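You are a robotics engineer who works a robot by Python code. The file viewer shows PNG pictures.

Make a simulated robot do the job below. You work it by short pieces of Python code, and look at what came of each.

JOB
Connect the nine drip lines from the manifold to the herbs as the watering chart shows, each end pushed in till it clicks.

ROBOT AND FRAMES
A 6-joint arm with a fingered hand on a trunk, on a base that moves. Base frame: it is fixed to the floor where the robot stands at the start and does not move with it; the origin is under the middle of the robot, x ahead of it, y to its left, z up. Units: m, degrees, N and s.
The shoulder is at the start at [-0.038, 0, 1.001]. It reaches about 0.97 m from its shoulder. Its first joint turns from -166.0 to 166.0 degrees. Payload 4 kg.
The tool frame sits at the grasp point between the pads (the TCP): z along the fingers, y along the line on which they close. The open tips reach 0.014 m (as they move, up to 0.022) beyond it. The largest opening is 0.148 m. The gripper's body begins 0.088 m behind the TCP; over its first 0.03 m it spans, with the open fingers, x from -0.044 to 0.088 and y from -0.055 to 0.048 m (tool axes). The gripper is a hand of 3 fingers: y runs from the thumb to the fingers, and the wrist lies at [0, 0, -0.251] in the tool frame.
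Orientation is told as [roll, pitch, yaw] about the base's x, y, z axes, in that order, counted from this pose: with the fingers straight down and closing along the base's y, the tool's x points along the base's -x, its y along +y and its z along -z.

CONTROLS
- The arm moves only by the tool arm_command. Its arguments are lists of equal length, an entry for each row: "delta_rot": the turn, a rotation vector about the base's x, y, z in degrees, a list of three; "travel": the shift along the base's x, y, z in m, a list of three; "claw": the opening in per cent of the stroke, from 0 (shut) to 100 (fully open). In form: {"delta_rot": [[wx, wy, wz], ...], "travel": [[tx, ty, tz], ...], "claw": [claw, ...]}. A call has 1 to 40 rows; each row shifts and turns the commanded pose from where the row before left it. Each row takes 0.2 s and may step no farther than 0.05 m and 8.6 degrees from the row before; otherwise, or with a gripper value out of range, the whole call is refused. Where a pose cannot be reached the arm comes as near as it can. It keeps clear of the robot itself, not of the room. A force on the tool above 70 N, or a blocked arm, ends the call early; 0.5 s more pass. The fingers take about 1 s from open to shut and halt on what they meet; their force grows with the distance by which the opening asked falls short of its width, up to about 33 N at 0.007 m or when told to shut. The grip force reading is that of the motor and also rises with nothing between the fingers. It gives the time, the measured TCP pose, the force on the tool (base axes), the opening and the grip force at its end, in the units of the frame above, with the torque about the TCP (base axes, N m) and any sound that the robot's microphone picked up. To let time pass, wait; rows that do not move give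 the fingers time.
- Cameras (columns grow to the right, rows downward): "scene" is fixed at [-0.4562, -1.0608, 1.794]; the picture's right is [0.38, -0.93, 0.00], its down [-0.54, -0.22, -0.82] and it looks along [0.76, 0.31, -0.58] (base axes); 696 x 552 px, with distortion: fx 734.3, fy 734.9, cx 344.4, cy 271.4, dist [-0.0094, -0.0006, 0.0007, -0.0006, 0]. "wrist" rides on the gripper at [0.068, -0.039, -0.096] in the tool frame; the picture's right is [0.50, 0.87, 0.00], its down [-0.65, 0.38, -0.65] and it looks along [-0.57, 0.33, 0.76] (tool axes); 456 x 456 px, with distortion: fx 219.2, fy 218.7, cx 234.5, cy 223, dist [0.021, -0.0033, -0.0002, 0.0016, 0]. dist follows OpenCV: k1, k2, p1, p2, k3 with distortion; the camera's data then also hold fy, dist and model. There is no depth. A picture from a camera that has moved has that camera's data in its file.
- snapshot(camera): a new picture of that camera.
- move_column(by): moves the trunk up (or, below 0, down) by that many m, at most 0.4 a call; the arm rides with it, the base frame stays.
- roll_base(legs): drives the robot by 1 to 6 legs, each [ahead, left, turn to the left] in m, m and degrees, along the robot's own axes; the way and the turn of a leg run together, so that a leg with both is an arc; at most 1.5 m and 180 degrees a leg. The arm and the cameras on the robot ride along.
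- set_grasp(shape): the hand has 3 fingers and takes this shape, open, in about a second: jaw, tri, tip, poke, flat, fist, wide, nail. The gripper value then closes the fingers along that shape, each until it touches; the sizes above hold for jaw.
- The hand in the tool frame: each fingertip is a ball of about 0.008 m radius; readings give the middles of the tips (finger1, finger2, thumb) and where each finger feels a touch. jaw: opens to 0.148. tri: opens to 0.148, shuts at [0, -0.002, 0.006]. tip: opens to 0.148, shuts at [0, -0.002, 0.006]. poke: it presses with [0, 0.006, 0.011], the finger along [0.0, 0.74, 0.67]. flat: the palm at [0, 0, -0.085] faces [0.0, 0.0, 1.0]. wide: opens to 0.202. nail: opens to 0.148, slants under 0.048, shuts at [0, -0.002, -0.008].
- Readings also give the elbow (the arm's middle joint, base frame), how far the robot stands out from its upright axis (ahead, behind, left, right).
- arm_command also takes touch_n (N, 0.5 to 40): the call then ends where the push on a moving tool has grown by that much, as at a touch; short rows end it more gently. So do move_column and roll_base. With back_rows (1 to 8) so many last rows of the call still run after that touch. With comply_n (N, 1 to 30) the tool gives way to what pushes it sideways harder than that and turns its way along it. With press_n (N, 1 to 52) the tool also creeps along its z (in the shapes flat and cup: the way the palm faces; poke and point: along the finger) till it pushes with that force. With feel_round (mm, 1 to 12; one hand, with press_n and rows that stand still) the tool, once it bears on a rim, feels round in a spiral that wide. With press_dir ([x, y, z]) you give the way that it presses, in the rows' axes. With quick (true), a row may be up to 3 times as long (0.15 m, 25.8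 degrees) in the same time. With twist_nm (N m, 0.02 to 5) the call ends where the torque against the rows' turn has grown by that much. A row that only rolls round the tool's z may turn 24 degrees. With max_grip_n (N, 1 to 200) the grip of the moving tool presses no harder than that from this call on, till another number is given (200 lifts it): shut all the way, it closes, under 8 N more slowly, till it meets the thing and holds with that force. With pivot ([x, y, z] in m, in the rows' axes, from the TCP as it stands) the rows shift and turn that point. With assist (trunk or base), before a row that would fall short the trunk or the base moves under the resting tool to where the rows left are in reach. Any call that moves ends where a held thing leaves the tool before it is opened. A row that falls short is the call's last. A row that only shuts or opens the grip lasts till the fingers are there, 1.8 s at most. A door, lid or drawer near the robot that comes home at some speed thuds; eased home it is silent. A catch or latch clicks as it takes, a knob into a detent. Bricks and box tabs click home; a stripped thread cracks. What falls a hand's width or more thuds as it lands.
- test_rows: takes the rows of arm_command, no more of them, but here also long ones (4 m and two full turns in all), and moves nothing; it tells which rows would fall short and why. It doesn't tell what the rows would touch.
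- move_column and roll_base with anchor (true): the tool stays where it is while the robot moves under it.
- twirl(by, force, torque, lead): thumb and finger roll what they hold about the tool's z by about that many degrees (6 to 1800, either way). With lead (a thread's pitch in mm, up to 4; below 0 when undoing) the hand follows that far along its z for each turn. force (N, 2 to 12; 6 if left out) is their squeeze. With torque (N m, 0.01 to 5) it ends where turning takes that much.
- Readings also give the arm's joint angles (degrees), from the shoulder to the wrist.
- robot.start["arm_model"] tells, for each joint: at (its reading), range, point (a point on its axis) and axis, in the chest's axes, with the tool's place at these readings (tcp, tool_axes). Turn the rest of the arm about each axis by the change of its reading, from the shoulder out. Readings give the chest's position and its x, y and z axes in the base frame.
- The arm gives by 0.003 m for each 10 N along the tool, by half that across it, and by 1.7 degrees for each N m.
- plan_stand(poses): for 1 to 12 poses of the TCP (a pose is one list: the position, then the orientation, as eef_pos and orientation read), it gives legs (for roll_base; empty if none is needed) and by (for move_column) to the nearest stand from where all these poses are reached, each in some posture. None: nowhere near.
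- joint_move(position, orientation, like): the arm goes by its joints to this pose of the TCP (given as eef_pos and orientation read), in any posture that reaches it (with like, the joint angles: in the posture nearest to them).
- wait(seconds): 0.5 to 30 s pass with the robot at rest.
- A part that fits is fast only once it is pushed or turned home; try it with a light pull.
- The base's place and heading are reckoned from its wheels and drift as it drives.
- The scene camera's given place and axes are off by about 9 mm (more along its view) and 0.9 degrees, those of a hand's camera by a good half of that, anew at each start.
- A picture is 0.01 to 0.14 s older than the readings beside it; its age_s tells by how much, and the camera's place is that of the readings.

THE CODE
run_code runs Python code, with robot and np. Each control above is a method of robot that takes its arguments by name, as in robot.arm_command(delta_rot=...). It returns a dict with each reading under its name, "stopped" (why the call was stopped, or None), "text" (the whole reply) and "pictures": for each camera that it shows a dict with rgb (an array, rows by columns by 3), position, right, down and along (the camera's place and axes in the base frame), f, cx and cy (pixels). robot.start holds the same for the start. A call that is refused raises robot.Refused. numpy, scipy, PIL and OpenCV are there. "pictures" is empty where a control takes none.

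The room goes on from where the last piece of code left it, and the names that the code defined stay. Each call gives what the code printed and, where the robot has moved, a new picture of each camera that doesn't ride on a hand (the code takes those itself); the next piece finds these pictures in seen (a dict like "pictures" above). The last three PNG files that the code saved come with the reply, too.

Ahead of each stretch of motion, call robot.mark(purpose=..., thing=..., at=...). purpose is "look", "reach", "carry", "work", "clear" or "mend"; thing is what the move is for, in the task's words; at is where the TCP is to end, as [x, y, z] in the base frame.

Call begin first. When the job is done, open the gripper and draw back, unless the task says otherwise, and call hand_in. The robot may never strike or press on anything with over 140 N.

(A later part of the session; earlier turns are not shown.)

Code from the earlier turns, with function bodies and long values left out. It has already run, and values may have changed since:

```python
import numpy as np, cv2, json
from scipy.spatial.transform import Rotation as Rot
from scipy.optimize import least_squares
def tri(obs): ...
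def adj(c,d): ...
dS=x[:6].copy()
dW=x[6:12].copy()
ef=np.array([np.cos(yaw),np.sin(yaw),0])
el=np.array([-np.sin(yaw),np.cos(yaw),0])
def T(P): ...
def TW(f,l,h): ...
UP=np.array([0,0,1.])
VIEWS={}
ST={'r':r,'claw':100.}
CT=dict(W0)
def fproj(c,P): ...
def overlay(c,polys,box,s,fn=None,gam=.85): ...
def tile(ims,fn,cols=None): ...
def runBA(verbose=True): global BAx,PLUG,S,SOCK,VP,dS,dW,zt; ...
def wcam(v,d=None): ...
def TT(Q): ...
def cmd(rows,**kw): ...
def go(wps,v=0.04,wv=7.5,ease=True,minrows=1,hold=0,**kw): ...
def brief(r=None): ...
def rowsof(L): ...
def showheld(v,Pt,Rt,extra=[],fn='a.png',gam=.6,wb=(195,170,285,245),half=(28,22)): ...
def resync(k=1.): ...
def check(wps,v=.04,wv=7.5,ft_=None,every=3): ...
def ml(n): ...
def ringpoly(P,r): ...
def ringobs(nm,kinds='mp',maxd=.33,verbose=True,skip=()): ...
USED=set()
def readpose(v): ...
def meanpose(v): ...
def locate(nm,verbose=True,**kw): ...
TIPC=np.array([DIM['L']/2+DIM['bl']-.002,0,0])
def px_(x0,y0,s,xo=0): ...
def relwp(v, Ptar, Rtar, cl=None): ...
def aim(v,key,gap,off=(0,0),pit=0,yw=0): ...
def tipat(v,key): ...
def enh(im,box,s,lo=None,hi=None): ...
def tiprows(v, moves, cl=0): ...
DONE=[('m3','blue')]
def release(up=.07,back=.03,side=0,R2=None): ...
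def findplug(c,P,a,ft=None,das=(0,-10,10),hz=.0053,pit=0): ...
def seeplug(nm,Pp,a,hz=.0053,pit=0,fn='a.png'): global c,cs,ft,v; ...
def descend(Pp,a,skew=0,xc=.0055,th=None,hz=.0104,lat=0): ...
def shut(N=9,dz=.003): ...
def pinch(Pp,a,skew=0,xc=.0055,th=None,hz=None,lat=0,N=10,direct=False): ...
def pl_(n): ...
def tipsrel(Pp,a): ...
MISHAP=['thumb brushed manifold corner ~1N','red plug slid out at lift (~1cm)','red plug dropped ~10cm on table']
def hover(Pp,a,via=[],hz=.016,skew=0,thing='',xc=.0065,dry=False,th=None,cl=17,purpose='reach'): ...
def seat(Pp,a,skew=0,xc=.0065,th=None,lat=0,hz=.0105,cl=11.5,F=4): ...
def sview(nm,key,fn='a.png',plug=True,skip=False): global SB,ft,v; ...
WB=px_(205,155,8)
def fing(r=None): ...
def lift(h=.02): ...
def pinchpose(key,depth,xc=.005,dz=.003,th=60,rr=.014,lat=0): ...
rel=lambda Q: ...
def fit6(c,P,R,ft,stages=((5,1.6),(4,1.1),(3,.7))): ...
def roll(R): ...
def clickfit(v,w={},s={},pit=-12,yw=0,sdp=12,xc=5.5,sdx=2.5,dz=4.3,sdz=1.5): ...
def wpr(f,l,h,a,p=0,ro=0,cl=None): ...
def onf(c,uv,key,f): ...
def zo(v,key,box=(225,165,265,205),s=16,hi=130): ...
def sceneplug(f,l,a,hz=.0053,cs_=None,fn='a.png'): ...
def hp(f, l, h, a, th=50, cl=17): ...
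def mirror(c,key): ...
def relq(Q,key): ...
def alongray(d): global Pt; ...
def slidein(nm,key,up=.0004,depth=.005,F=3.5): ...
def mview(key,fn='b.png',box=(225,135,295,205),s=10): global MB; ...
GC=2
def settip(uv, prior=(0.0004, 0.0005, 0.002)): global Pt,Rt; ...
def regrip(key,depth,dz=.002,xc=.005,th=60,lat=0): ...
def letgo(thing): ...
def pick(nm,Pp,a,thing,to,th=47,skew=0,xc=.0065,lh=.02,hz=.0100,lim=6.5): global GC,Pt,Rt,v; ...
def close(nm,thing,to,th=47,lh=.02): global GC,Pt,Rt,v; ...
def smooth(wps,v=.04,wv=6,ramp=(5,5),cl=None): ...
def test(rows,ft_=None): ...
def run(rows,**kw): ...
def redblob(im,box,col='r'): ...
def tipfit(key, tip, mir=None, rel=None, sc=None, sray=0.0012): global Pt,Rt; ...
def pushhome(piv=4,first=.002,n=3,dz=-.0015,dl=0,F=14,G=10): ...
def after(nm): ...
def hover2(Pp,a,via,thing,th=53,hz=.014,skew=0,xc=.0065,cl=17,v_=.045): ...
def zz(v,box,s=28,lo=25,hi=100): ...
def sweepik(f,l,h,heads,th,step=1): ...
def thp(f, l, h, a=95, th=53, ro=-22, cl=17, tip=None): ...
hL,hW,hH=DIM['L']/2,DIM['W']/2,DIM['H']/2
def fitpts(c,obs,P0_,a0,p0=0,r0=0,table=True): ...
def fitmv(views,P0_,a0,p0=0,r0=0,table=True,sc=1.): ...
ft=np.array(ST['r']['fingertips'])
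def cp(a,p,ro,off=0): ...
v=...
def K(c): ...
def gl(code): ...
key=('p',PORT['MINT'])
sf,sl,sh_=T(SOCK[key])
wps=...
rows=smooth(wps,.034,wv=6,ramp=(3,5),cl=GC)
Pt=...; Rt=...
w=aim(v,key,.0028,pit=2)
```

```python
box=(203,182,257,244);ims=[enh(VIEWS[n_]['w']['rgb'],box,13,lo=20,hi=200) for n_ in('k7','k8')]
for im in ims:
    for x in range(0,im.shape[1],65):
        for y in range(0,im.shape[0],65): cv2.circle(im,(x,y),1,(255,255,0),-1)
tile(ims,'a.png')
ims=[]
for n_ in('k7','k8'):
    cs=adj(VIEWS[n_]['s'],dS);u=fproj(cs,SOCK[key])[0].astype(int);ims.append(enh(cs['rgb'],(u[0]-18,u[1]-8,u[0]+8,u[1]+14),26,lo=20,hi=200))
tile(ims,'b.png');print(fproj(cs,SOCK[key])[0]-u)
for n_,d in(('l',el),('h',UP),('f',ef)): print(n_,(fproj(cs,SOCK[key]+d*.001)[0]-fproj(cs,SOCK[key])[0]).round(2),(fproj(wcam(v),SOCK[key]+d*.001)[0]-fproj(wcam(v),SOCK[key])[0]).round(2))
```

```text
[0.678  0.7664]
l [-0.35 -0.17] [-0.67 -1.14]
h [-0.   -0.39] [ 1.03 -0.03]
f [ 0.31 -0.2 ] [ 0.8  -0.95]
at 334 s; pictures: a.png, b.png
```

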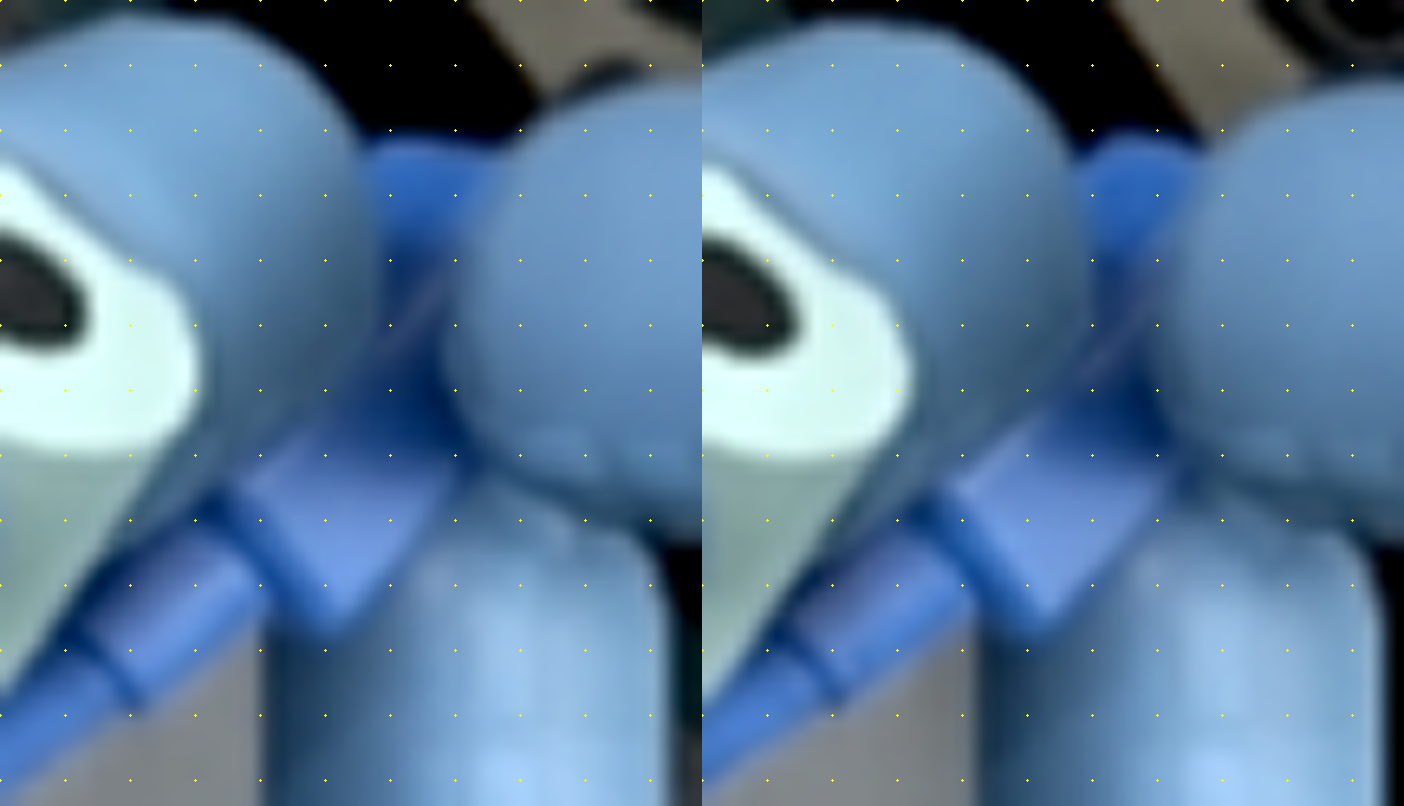

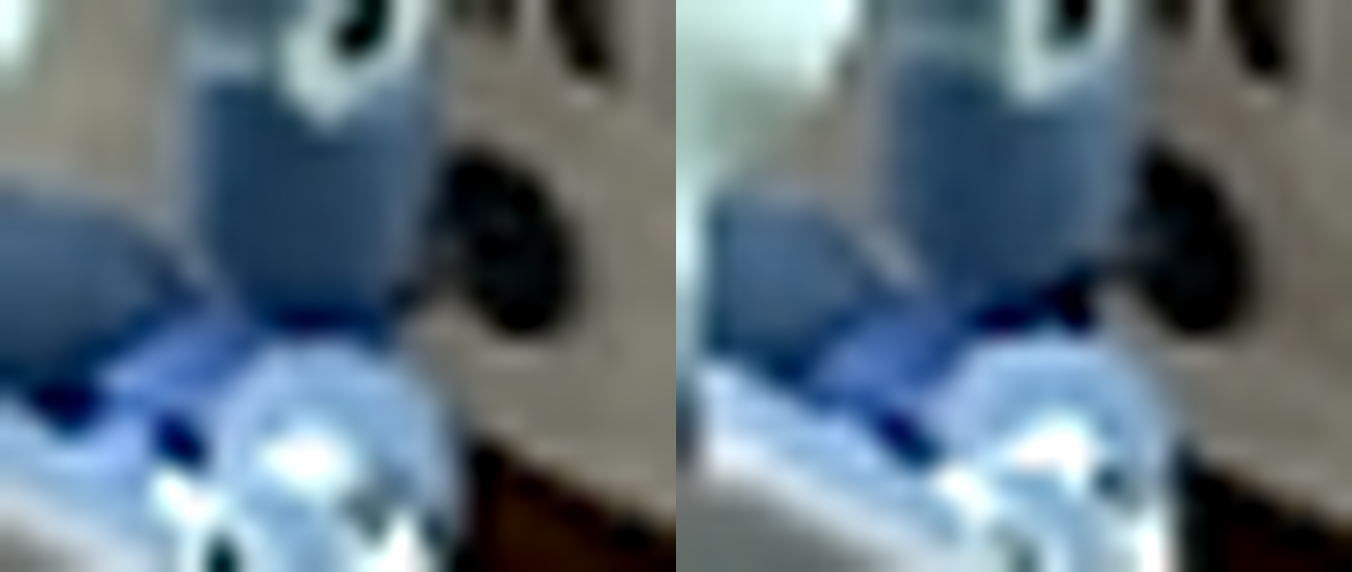

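```python
box=(203,182,257,244)
def chan(vw):
    im=vw['w']['rgb'].astype(float);return im
A7,A8=[cv2.resize(VIEWS[n_]['w']['rgb'][box[1]:box[3],box[0]:box[2]].astype(np.float32),None,fx=13,fy=13,interpolation=cv2.INTER_CUBIC) for n_ in('k7','k8')]
from scipy.ndimage import map_coordinates
def prof(A,p,d,n=45):
    d=np.array(d,float);d/=np.linalg.norm(d);t=np.arange(-n,n+1);tn=np.array([-d[1],d[0]])
    return np.mean([[map_coordinates(A[...,k],[p[1]+t*d[1]+j*tn[1],p[0]+t*d[0]+j*tn[0]],order=1,mode='nearest') for k in range(3)] for j in(-10,-5,0,5,10)],0)
def shift(p,d,n=26):
    a_=np.gradient(prof(A7,p,d,n),axis=1);b_=np.gradient(prof(A8,p,d,n+30),axis=1);sc=[]
    for s_ in range(61):
        w_=b_[:,s_:s_+2*n+1];sc.append((a_*w_).sum()/np.sqrt((a_**2).sum()*(w_**2).sum()))
    i=int(np.argmax(sc));return round((i-30)/13,2),round(max(sc),2)
for nm_,p_,d_ in [('nose edge',(455,142),(-.2,1)),('tl edge front',(425,305),(.76,.65)),('tl edge rear',(275,455),(.7,.7)),('tr edge front',(440,505),(.8,.6)),('tr edge rear',(370,595),(.8,.6)),('rear top edge',(290,555),(.8,-.6)),('relief side',(200,655),(.62,.78)),('relief end',(110,672),(.78,-.62)),('tube side',(50,765),(.58,.8)),('thumb',(198,370),(1,0)),('thumb top',(170,15),(0,1)),('f2 left',(263,720),(1,0)),('f2 right',(670,720),(1,0)),('C top',(670,82),(0,1))]:
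    print(nm_,d_,shift(p_,d_))
```

```text
nose edge (-0.2, 1) (-0.23, np.float32(0.97))
tl edge front (0.76, 0.65) (1.15, np.float32(0.89))
tl edge rear (0.7, 0.7) (0.54, np.float32(0.99))
tr edge front (0.8, 0.6) (0.85, np.float32(0.98))
tr edge rear (0.8, 0.6) (0.31, np.float32(0.99))
rear top edge (0.8, -0.6) (0.08, np.float32(1.0))
relief side (0.62, 0.78) (-0.38, np.float32(0.91))
relief end (0.78, -0.62) (0.31, np.float32(0.99))
tube side (0.58, 0.8) (-0.62, np.float32(0.98))
thumb (1, 0) (0.85, np.float32(0.97))
thumb top (0, 1) (0.08, np.float32(0.99))
f2 left (1, 0) (1.0, np.float32(1.0))
f2 right (1, 0) (1.0, np.float32(0.99))
C top (0, 1) (-0.08, np.float32(0.96))
at 334 s; pictures: none, as the robot has not moved
```

```python
ct=adj(CT,dW)
meas=[((hL,hW,-.002),(-.2,1),-.23,.25),((.002,hW,hH),(.76,.65),1.15,.4),((-.009,hW,hH),(.7,.7),.54,.25),((-.004,-hW,hH),(.8,.6),.85,.25),((-.0095,-hW,hH),(.8,.6),.31,.25),((-hL,0,hH),(.8,-.6),.08,.25),((-.0155,-.0025,.002),(.62,.78),-.38,.3),((-hL-.007,0,.003),(.78,-.62),.31,.25),((hL,hW,-hH),(1,0),2.2,.6)]
piv=np.array([-.0055,0,.0046])
def gp(x):
    R2=Rt@Rot.from_rotvec(x[3:]).as_matrix();return Pt+Rt@(piv+x[:3])-R2@piv,R2
def rs(x):
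    p,r_=gp(x);o=[((fproj(ct,p+r_@np.array(q))[0]-fproj(ct,Pt+Rt@np.array(q))[0])@np.array(d)/np.linalg.norm(d)-m)/sd for q,d,m,sd in meas]
    return np.r_[o,x[:3]/.0006,x[3:]/[.04,.15,.15]]
s_=least_squares(rs,np.zeros(6),x_scale=[.001]*3+[.05]*3);print((s_.x[:3]*1e3).round(2),np.degrees(s_.x[3:]).round(1),s_.fun.round(1))
p,r_=gp(s_.x);print('tip moved',(Rt.T@(p+r_@TIPC-Pt-Rt@TIPC)*1e3).round(1));Pt,Rt=p,r_;tipat(v,key);showheld(v,Pt,Rt)
```

```text
[ 0.17 -0.32  0.25] [ 0.5 -3.  -1.3] [ 0.   0.4 -0.4 -0.5 -0.1  0.4  0.6 -0.4  0.2  0.3 -0.5  0.4  0.2 -0.3 -0.1]
tip moved [ 0.4 -0.9  1.6]
tip from socket (f,l,h) mm [-5.  -2.   3.6]
held at [0.024  0.083  0.1092] head -1.4 pitch 4.8 roll 1.3
at 334 s; pictures: a.png
```

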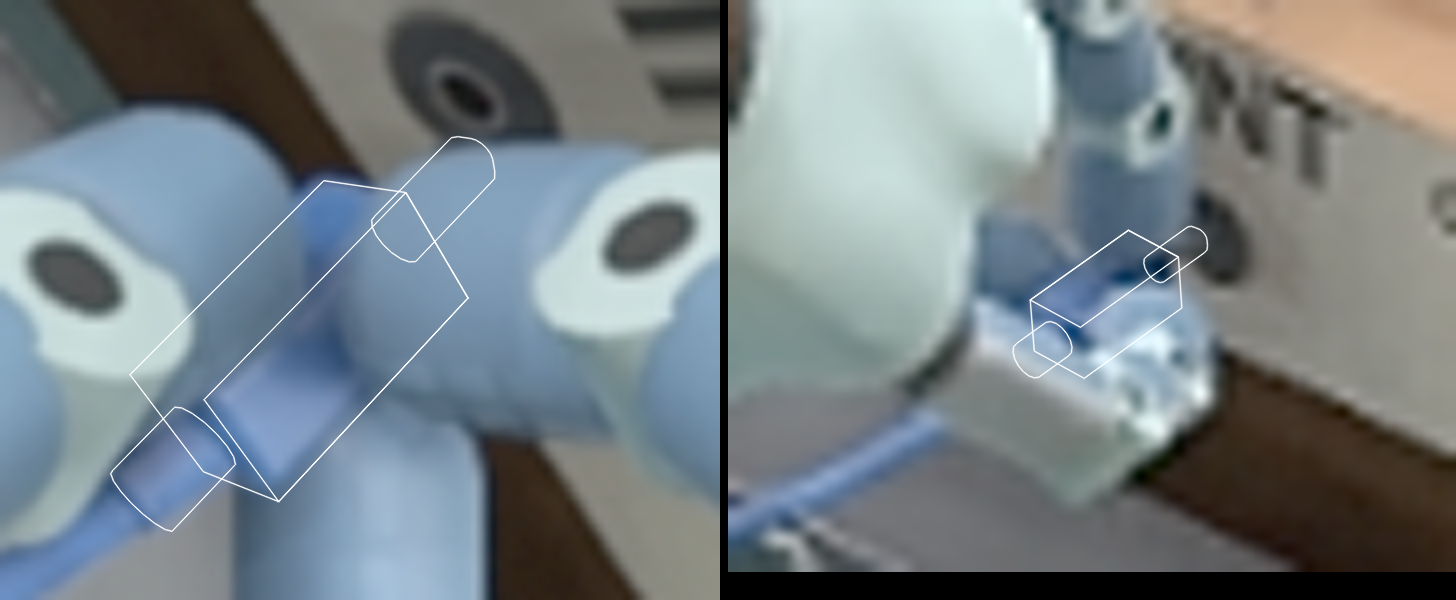

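```python
d=ef*.0025+el*.002-UP*.0038
r=cmd(rowsof([(d/2,GC)]*2));brief();fing()
sview('k9',key);tile([zo(v,key,box=(232,168,272,208),s=18,hi=150)],'b.png')
```

```text
t 334.2 T [0.0209 0.0885 0.1183] err mm [0.5 0.3 1.6] F(f,l,z) [ 0.1 -0.3  0.1] open 0.01 grip 3.2 stop None
   fingertips: [[0.0071, 0.0034, 0.004], [-0.0121, 0.0074, 0.0059], [0.0, -0.0132, 0.006]] | touch: [-, [-0.0088, 0.001, 0.0055], [-0.0032, -0.0088, 0.0056]] | joint angles: [-9.4, 38.6, 0.0, 116.1, 10.1, -29.4, 56.7]
   r [ 7.8 14.2 13.2] z [4.  5.9 6. ] AB 23.9 heights [121.6 108.9 109.8]
located by 1 rings: shift [ 0.7 -1.9  0.2] sd [0.9 0.2 1.2] rot [-0.   -0.   -0.02] res 0.1
tip from socket (f,l,h) mm [-1.6  0.2  0. ]
at 334 s; pictures: scene, a.png, b.png
```

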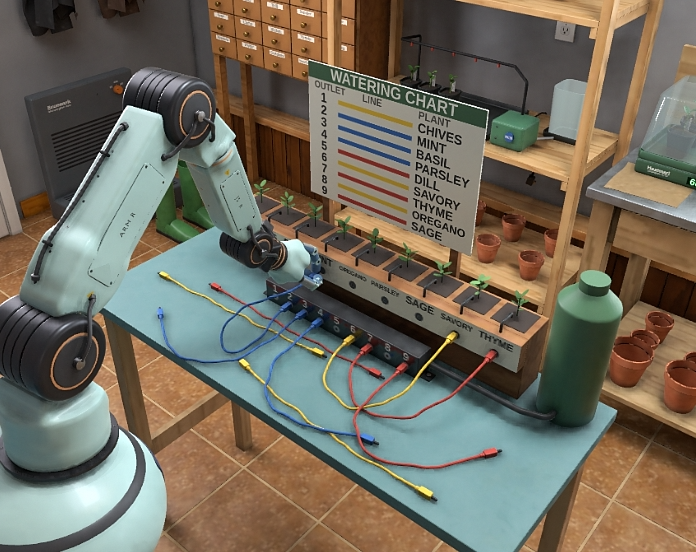

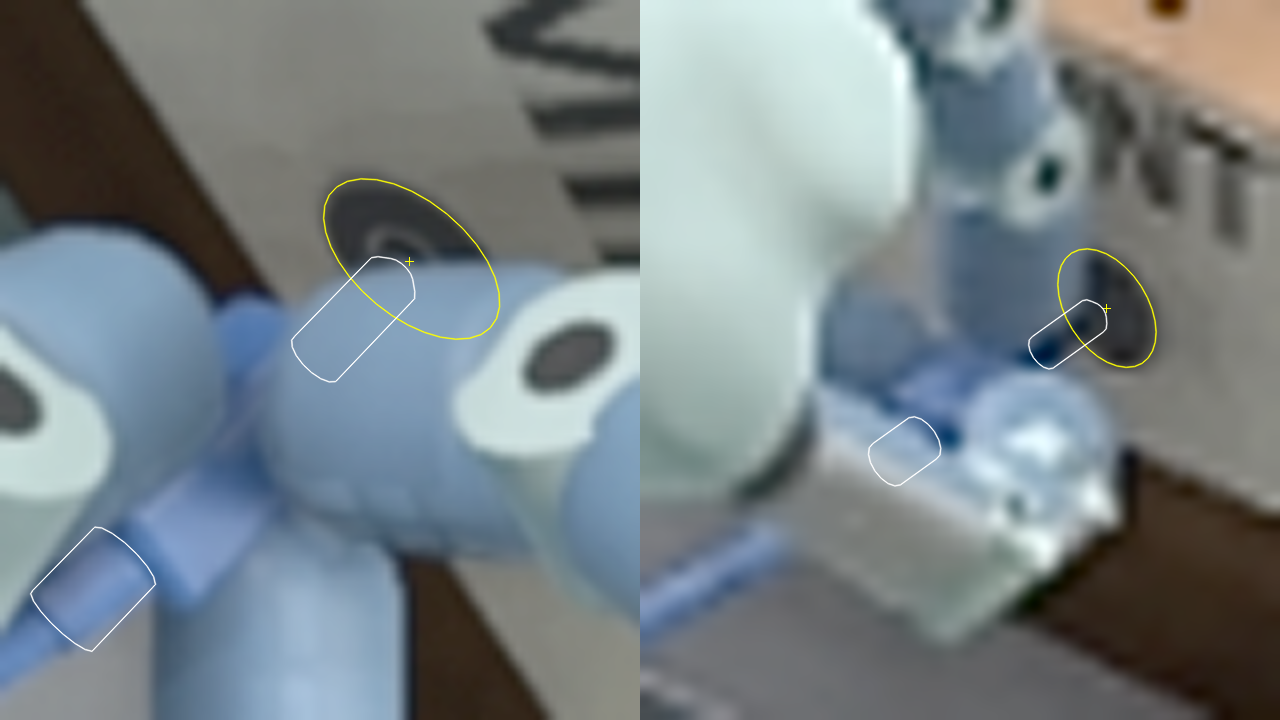

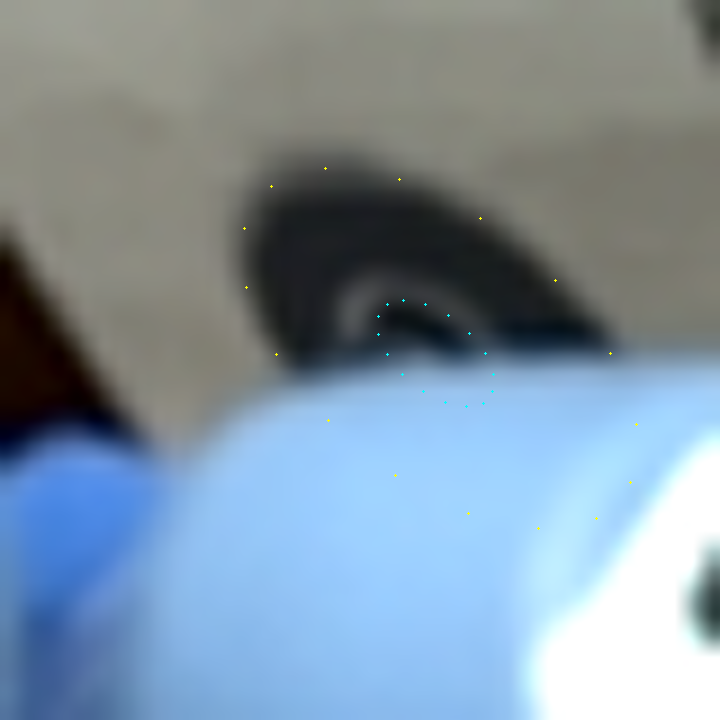

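```python
robot.mark(purpose='work',thing='push blue drip line end into MINT',at=list(ST['cmd'][0]+ef*.013))
r=cmd(rowsof([(ef*.002-UP*.0003,GC),(ef*.002,GC),(ef*.002+UP*.0003,GC),(ef*.0015+UP*.0003,GC)]),touch_n=3.5);brief();fing()
sview('k10',key,skip=True);tile([zo(v,key,box=(225,172,265,212),s=18,hi=150)],'b.png')
```

```text
t 335.5 T [0.0264 0.0885 0.1171] err mm [-1.5  1.   0.1] F(f,l,z) [-2.8 -0.1  0.4] open 0.0108 grip 7.4 stop None
   fingertips: [[0.0057, 0.0036, 0.005], [-0.0121, 0.0074, 0.0059], [0.0, -0.0132, 0.006]] | touch: [[0.0068, 0.0009, 0.0132], [-0.0096, 0.0022, 0.0062], [-0.0035, -0.0084, 0.0049]] | joint angles: [-9.4, 39.1, 0.0, 115.0, 10.2, -28.7, 56.5]
   r [ 6.7 14.2 13.2] z [5.  5.9 6. ] AB 23.9 heights [118.9 107.7 108.6]
located by 2 rings: shift [ 0.1 -1.2  0.9] sd [0.2 0.1 0.3] rot [-0.02  0.   -0.01] res 0.1
tip from socket (f,l,h) mm [ 3.3  0.5 -0.5]
at 336 s; pictures: scene, a.png, b.png
```

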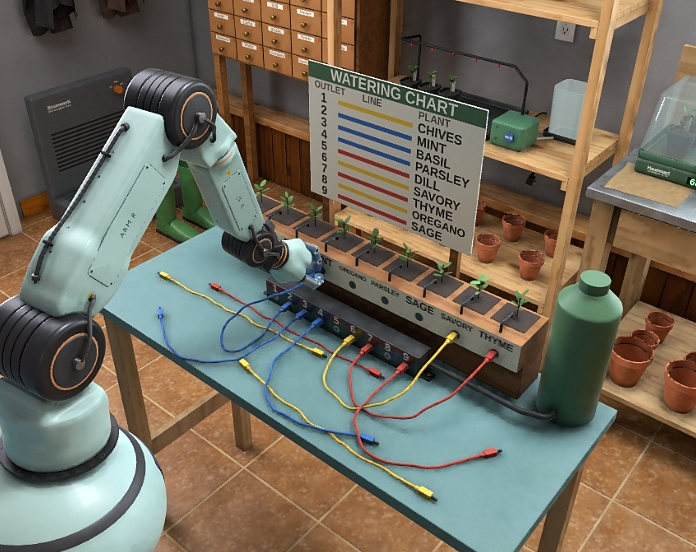

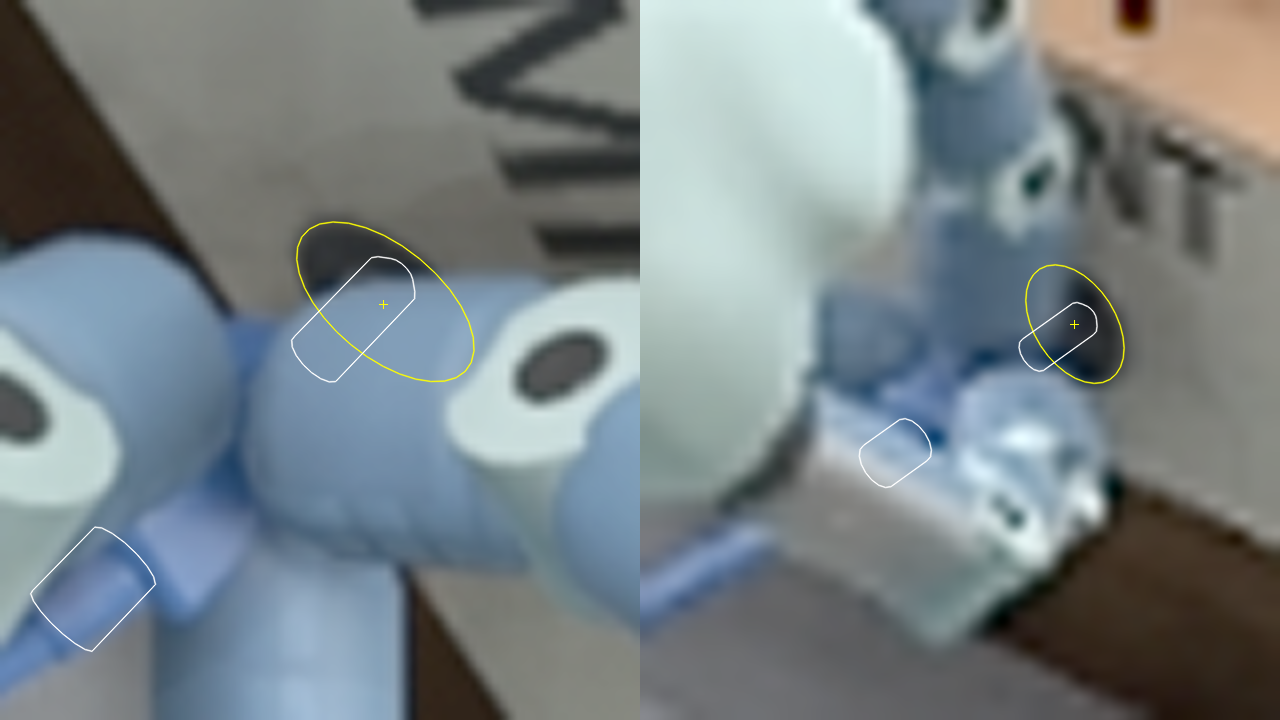

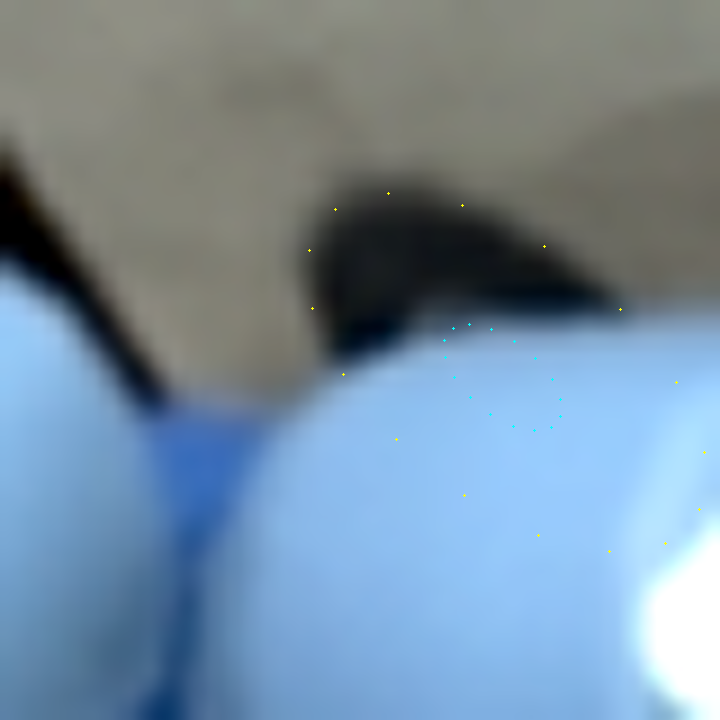

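```python
r=pushhome(piv=5,first=.002,dz=.0006,dl=-.0008,n=1,F=8,G=10)
sview('k11',key,skip=True,plug=False);P,R=meanpose(v);print(((TT(P+ft@R.T)-T(SOCK[key]))*1e3).round(1).tolist())
```

```text
t 336.7 T [0.0288 0.088  0.1194] err mm [-3.1  1.8  1.9] F(f,l,z) [-6.4  0.2 -0.9] open 0.0106 grip 9.9 stop None
   fingertips: [[0.0042, 0.0021, 0.0023], [-0.0116, 0.0069, 0.0048], [0.0004, -0.0115, 0.0057]] | touch: [[0.0008, -0.0015, 0.0103], [-0.009, 0.0031, 0.0056], [-0.0027, -0.0077, 0.0049]] | joint angles: [-9.5, 40.5, 0.0, 116.3, 9.5, -36.2, 57.1]
   r [ 4.7 13.5 11.5] z [2.3 4.8 5.7] AB 22.0 heights [121.8 111.  111.9]
located by 2 rings: shift [ 0.1 -1.6  0.3] sd [0.2 0.1 0.3] rot [-0.01  0.   -0.02] res 0.0
tip from socket (f,l,h) mm [ 7.2 -0.1  3.4]
[[-17.5, 2.4, 14.6], [-21.8, -9.6, 3.8], [-21.1, 12.4, 4.7]]
at 337 s; pictures: scene, a.png
```

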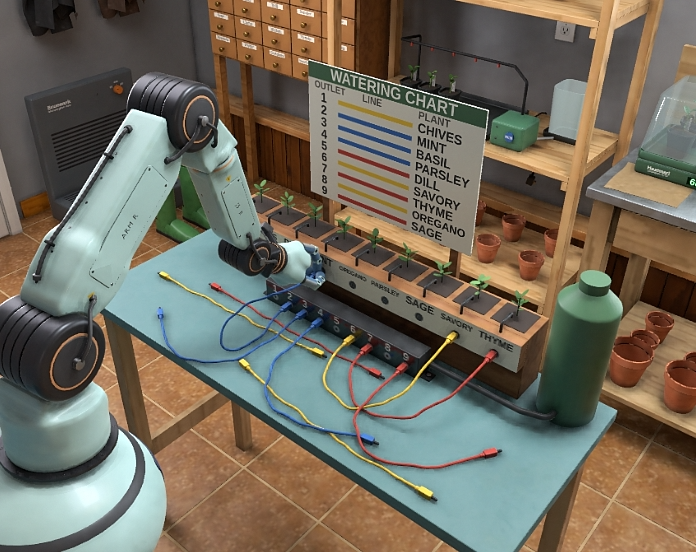

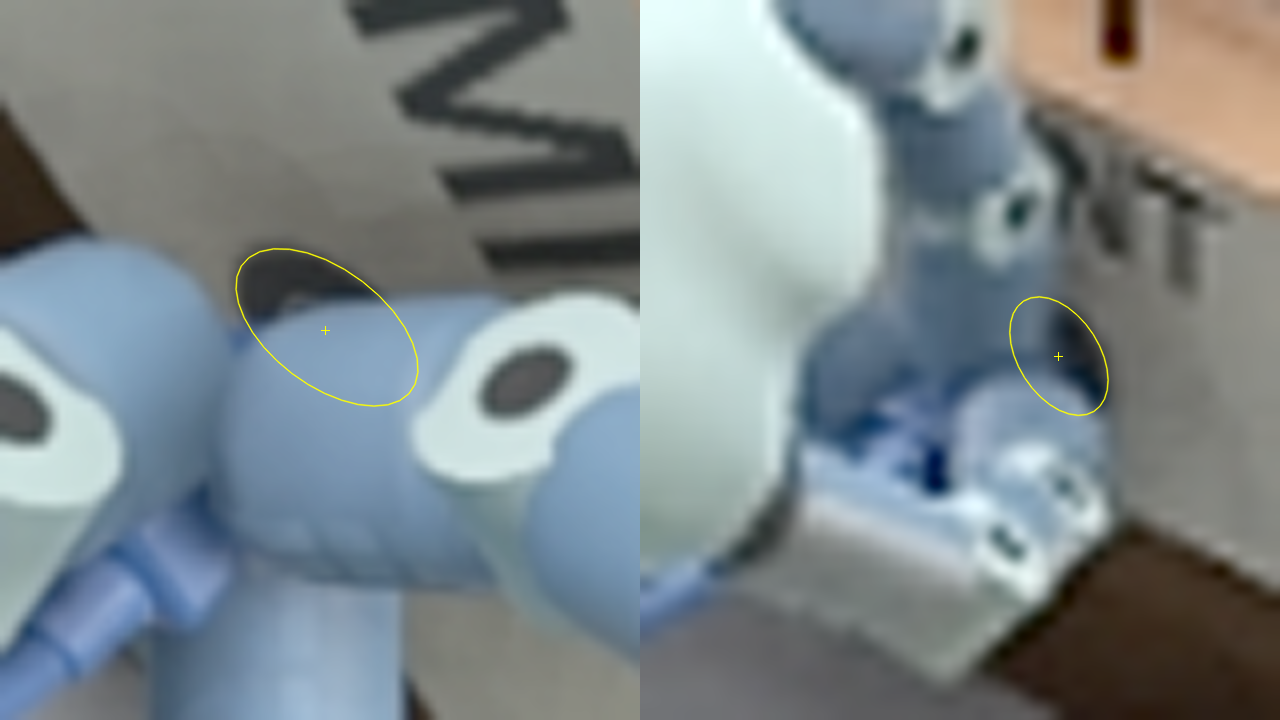

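```python
r=pushhome(piv=3,dz=-.001,dl=-.0008,n=3,F=12,G=11);after('k12')
```

```text
t 338.6 T [0.0362 0.088  0.1195] err mm [0. 0. 0.] F(f,l,z) [-4.8  0.5  4.2] open 0.0114 grip 11.0 stop stopped in row 5: the force on the tool changed by as much as was asked; the commanded pose now lies on the row's line, as far along as the tool got
   fingertips: [[0.0038, 0.0023, 0.0008], [-0.0116, 0.0069, 0.0048], [0.0004, -0.0115, 0.0057]] | touch: [[0.0002, 0.0013, 0.0096], [-0.008, 0.0023, 0.0039], [-0.0034, -0.0065, 0.0051]] | joint angles: [-9.4, 42.0, 0.0, 116.1, 8.6, -40.5, 57.5] | heard: snap | stopped in row 5: the force on the tool changed by as much as was asked; the commanded pose now lies on the row's line, as far along as the tool got
   r [ 4.4 13.5 11.5] z [0.8 4.8 5.7] AB 22.0 heights [122.8 111.1 112.1]
located by 2 rings: shift [-0.  -2.   0.9] sd [0.2 0.1 0.3] rot [-0.02  0.   -0.02] res 0.1
tip from socket (f,l,h) mm [13.9 -0.6  5. ]
tips rel socket [[-12.7, 1.4, 15.5], [-15.0, -10.2, 3.8], [-14.4, 11.8, 4.8]]
at 339 s; pictures: scene, a.png, top.png
```

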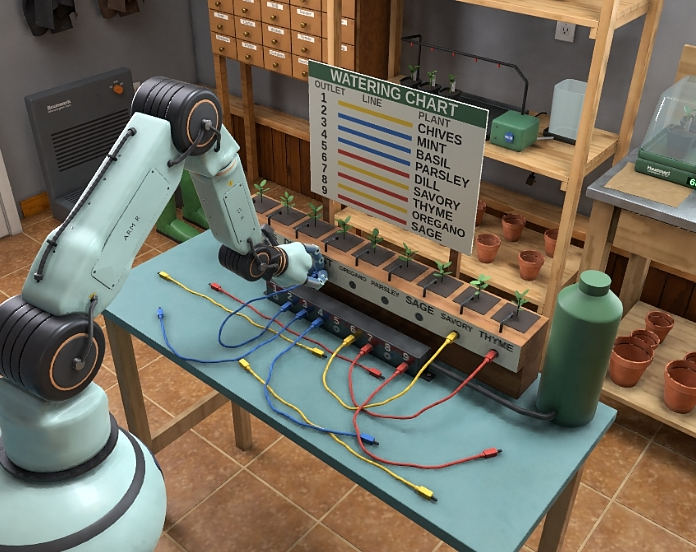

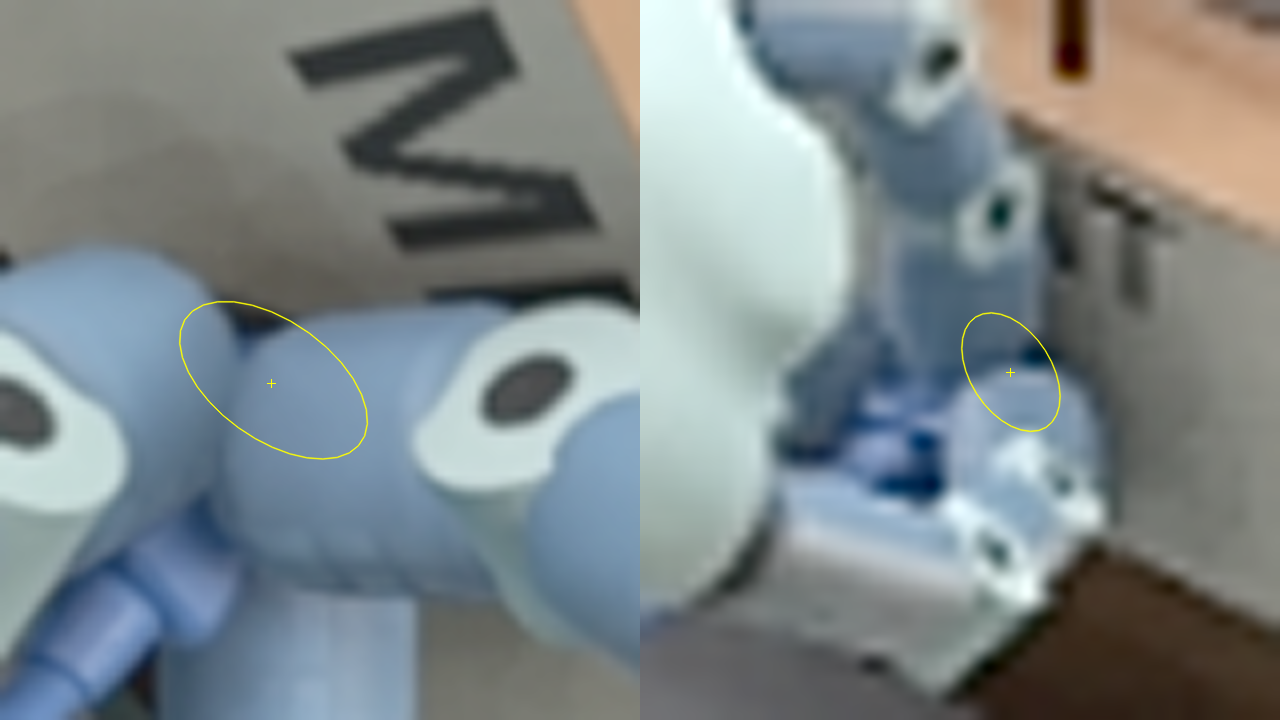

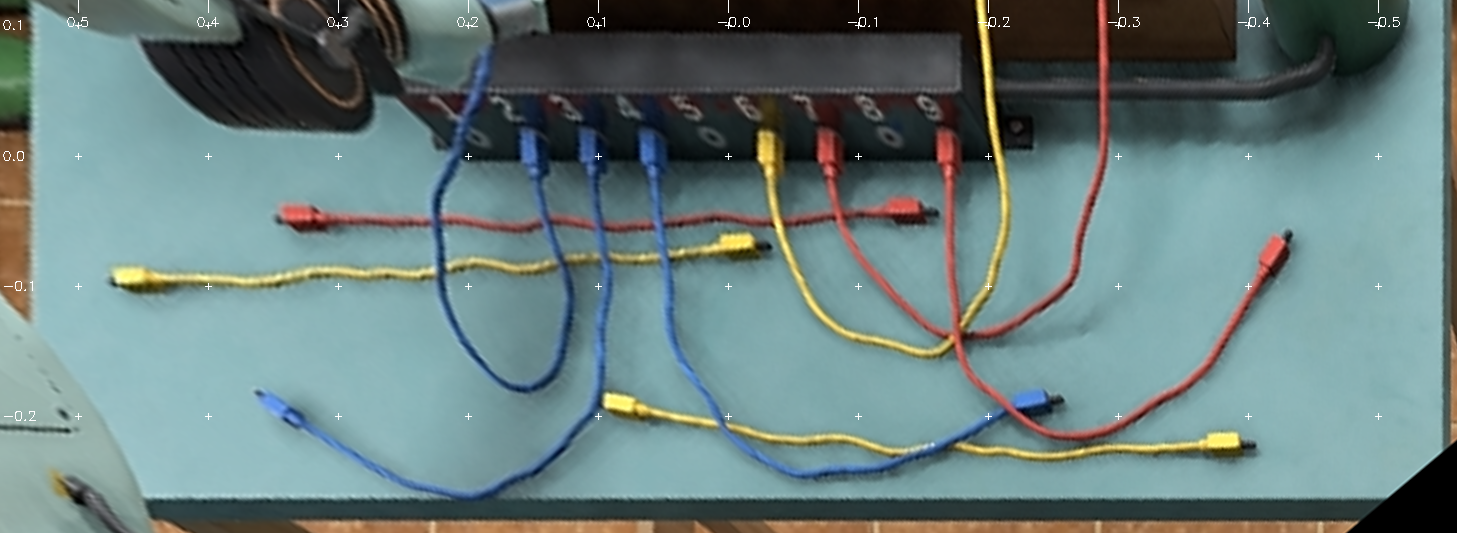

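```python
USED.add(key);DONE.append('MINT blue (line 2 complete)')
MISHAP.append('free plug of line 2 lay kinked; straightened with the thumb (two nudges)')
c=wcam(v);cs=adj(v['s'],dS)
tile([overlay(c,[],(0,0,456,456),2,gam=.7),overlay(cs,[],(190,255,340,385),7,gam=.8)],'a.png')
Pp,a=sceneplug(-.095,.457,90,cs_=cs,fn='b.png')
```

```text
plug [-0.0953  0.4529  0.0053] head 95.6 e 13.9
at 339 s; pictures: b.png
```

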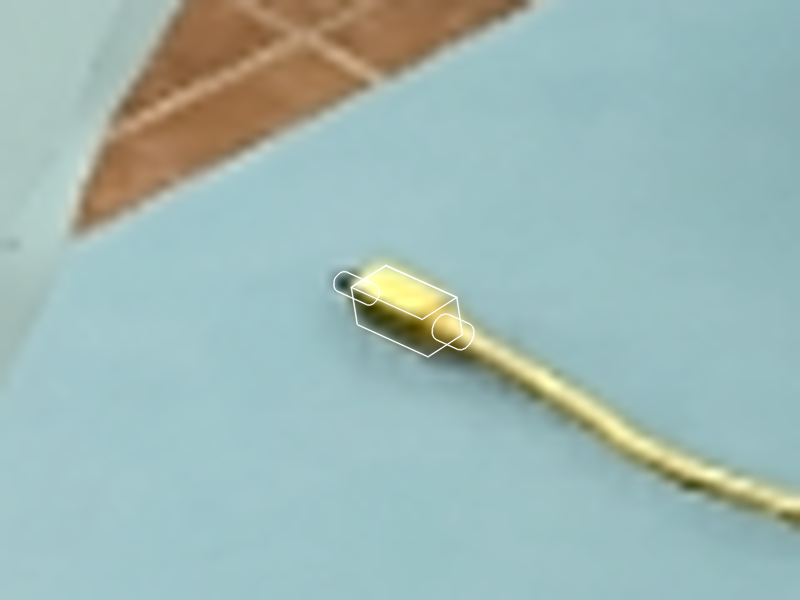

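```python
tile([overlay(c,[],(0,0,456,456),2,gam=.7),overlay(cs,[],(190,255,340,385),5,gam=.8)],'a.png')
```

```text
at 339 s; pictures: a.png
```

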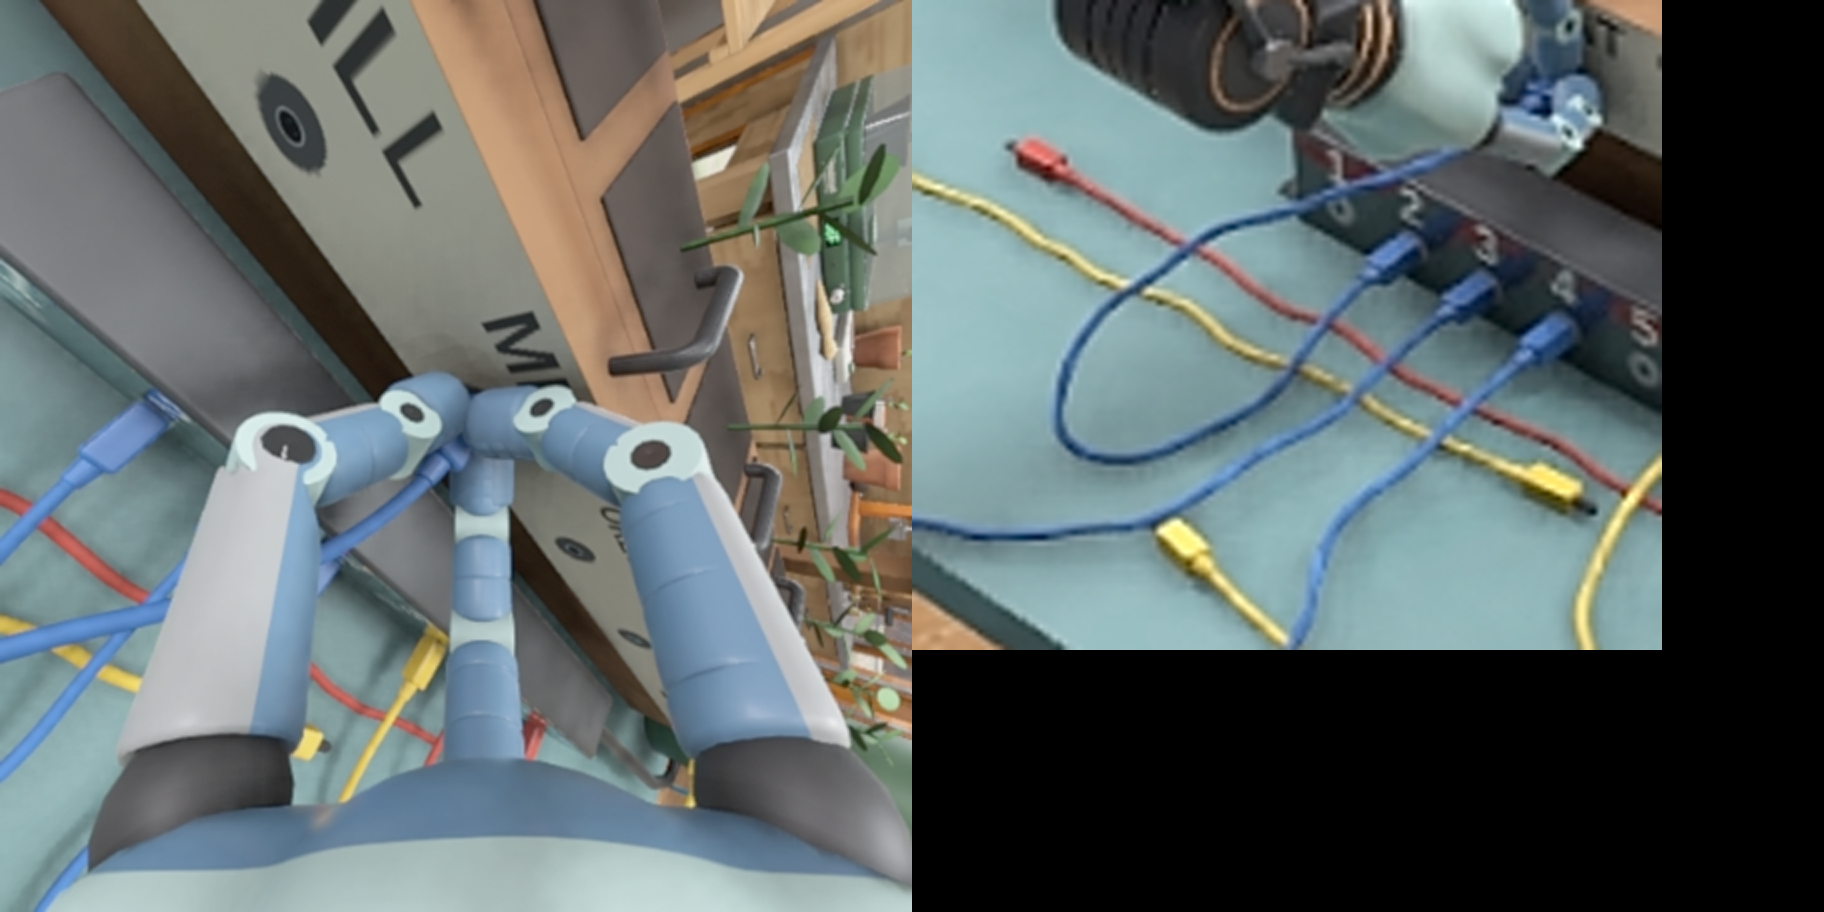

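```python
def curve3(cA,ptsA,cB,ptsB,n=200):
    # points along a line seen in two cameras
    B=np.array(ptsB,float);s=np.r_[0,np.cumsum(np.linalg.norm(np.diff(B,axis=0),axis=1))];t=np.linspace(0,s[-1],n);B=np.c_[np.interp(t,s,B[:,0]),np.interp(t,s,B[:,1])];out=[]
    for u in ptsA:
        best=min((tri([(cA,np.array(u,float)),(cB,b)]) for b in B),key=lambda x:x[1][0]);out.append(best[0]);print(T(best[0]),round(best[1][0]*1e3,1))
    return np.array(out)
kw_=px_(0,0,2);ks_=px_(190,255,5)
STR2=curve3(c,[kw_(380,520),kw_(325,552),kw_(160,612),kw_(80,627),kw_(2,648)],cs,[ks_(x-912,y) for x,y in[(1520,130),(1465,152),(1400,175),(1300,207),(1230,228),(1170,265),(1110,305),(1075,350),(1058,410),(1075,450)]])
```

```text
[0.0043 0.0839 0.1002] 0.2
[-0.0116  0.0907  0.098 ] 0.1
[-0.0421  0.1104  0.0905] 0.3
[-0.0512  0.1192  0.0866] 0.1
[-0.06    0.1261  0.0837] 0.2
at 339 s; pictures: none, as the robot has not moved
```

```python
Pp=TW(-.0962,.4575,.0053);a=93
letgo('blue drip line end in MINT')
if hover2(Pp,a,[hp(-.005,.10,.16,3,55),hp(-.06,.27,.145,42,53),hp(-.092,.41,.08,80,53)],'yellow drip line, left end',th=53):
    Pp,a=seeplug('y1',Pp,a);tipsrel(Pp,a)
```

```text
t 340.1 T [0.0239 0.086  0.1161] err mm [ 0.4 -2.3 -3.4] F(f,l,z) [0.2 0.6 0.4] open 0.0225 grip 0.1 stop None
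   fingertips: [[0.0112, 0.0063, 0.0032], [-0.0144, 0.0096, 0.0053], [0.0003, -0.0185, 0.0053]] | joint angles: [-9.5, 41.6, 0.0, 118.5, 8.5, -42.5, 57.9]
   r [12.8 17.3 18.5] z [3.2 5.3 5.3] AB 31.7 heights [125.1 106.4 106.1]
rows 16 min [-25.  31.   0.  80. -98. -46.  55.] max [-10.  63.   0. 127.  12. -35. 105.] step 10.4 {'planter': (12.9, 'f12', 1), 'plants': (20.8, 'f12', 1), 'table': (13.5, 'f22', 16)}
every row is in reach
t 343.7 T [-0.0924  0.4518  0.0323] err mm [ 2.6 -2.1 -1.8] F(f,l,z) [-0.4  0.1 -0.2] open 0.0241 grip 0.1 stop None
   fingertips: [[0.0183, 0.0113, 0.0054], [-0.0183, 0.0106, 0.0051], [-0.0003, -0.0195, 0.0068]] | joint angles: [-24.8, 63.3, 0.0, 79.8, -96.9, -46.6, 102.4]
   r [21.5 21.1 19.5] z [5.4 5.1 6.8] AB 35.1 heights [46.3 20.5 20.5]
plug [-0.0957  0.4586  0.0053] head 93.9 e 10.4 shift [0.5 1.1 0. ]
tips rel plug [[9.9, -4.3, 40.8], [-9.9, -21.1, 15.0], [-7.5, 13.9, 15.0]]
at 344 s; pictures: scene, a.png
```

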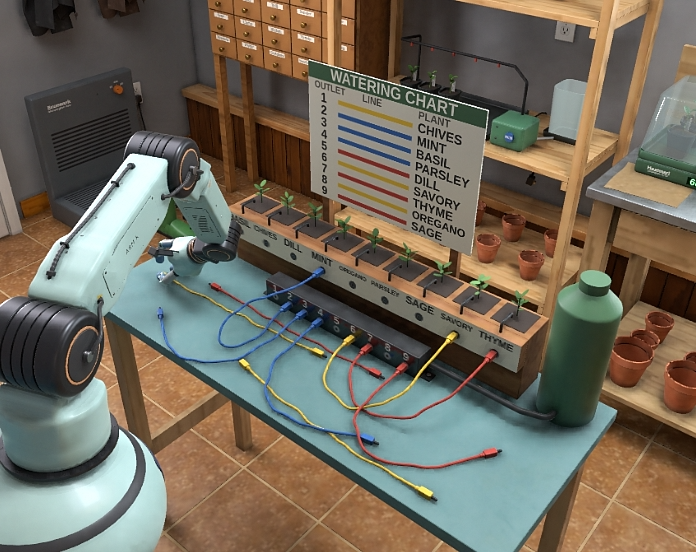

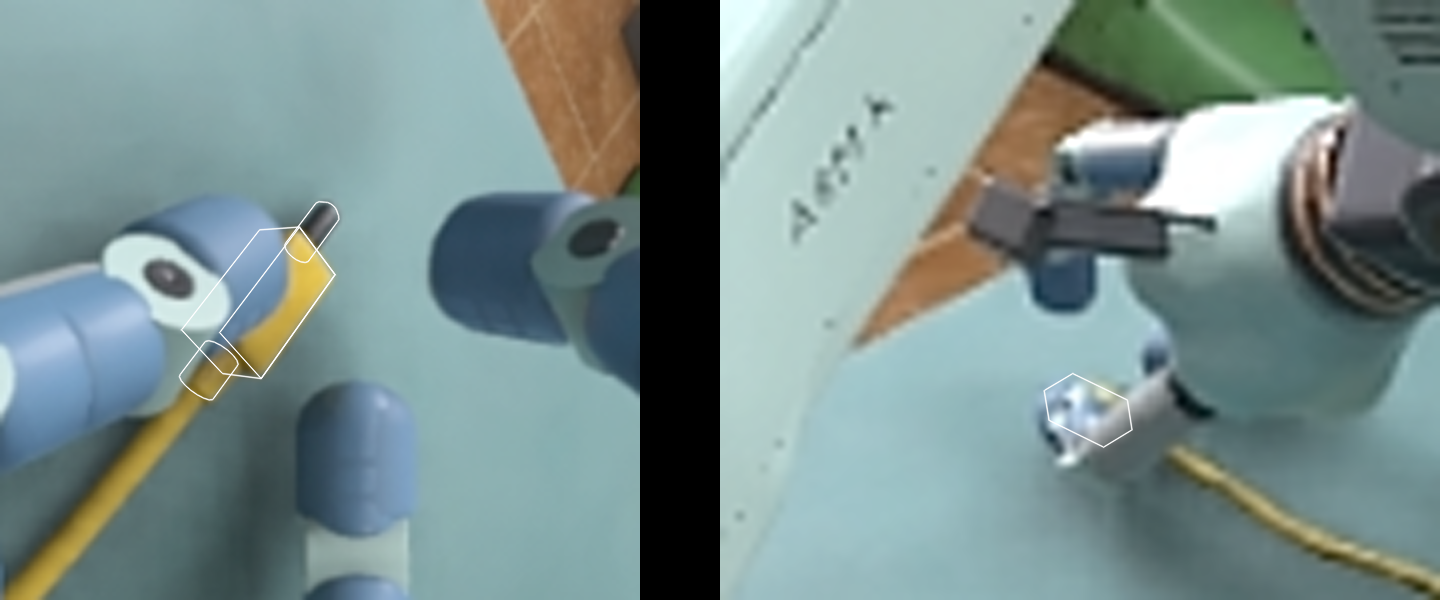

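```python
key=('m',0)
pick('y2',Pp,a,'yellow drip line to outlet 1',key,th=53)
```

```text
t 346.0 T [-0.0982  0.4536  0.0197] err mm [0. 0. 0.] F(f,l,z) [-0.8  0.1  2.7] open 0.0175 grip 0.1 stop None
   fingertips: [[0.0153, 0.0088, 0.0051], [-0.014, 0.0087, 0.0062], [0.0004, -0.0163, 0.0061]] | touch: [-, [-0.0218, 0.0085, 0.0111], [-0.005, -0.0183, 0.0155]] | joint angles: [-25.0, 64.9, 0.0, 78.9, -96.9, -47.0, 101.5]
   r [17.6 16.5 16.3] z [5.1 6.2 6.1] AB 28.9 heights [30.8  9.5 10.1]
tips rel plug [[9.4, 2.5, 25.3], [-5.0, -11.6, 4.1], [-5.0, 17.2, 4.6]]
NOT SEATED
at 346 s; pictures: scene, a.png
```

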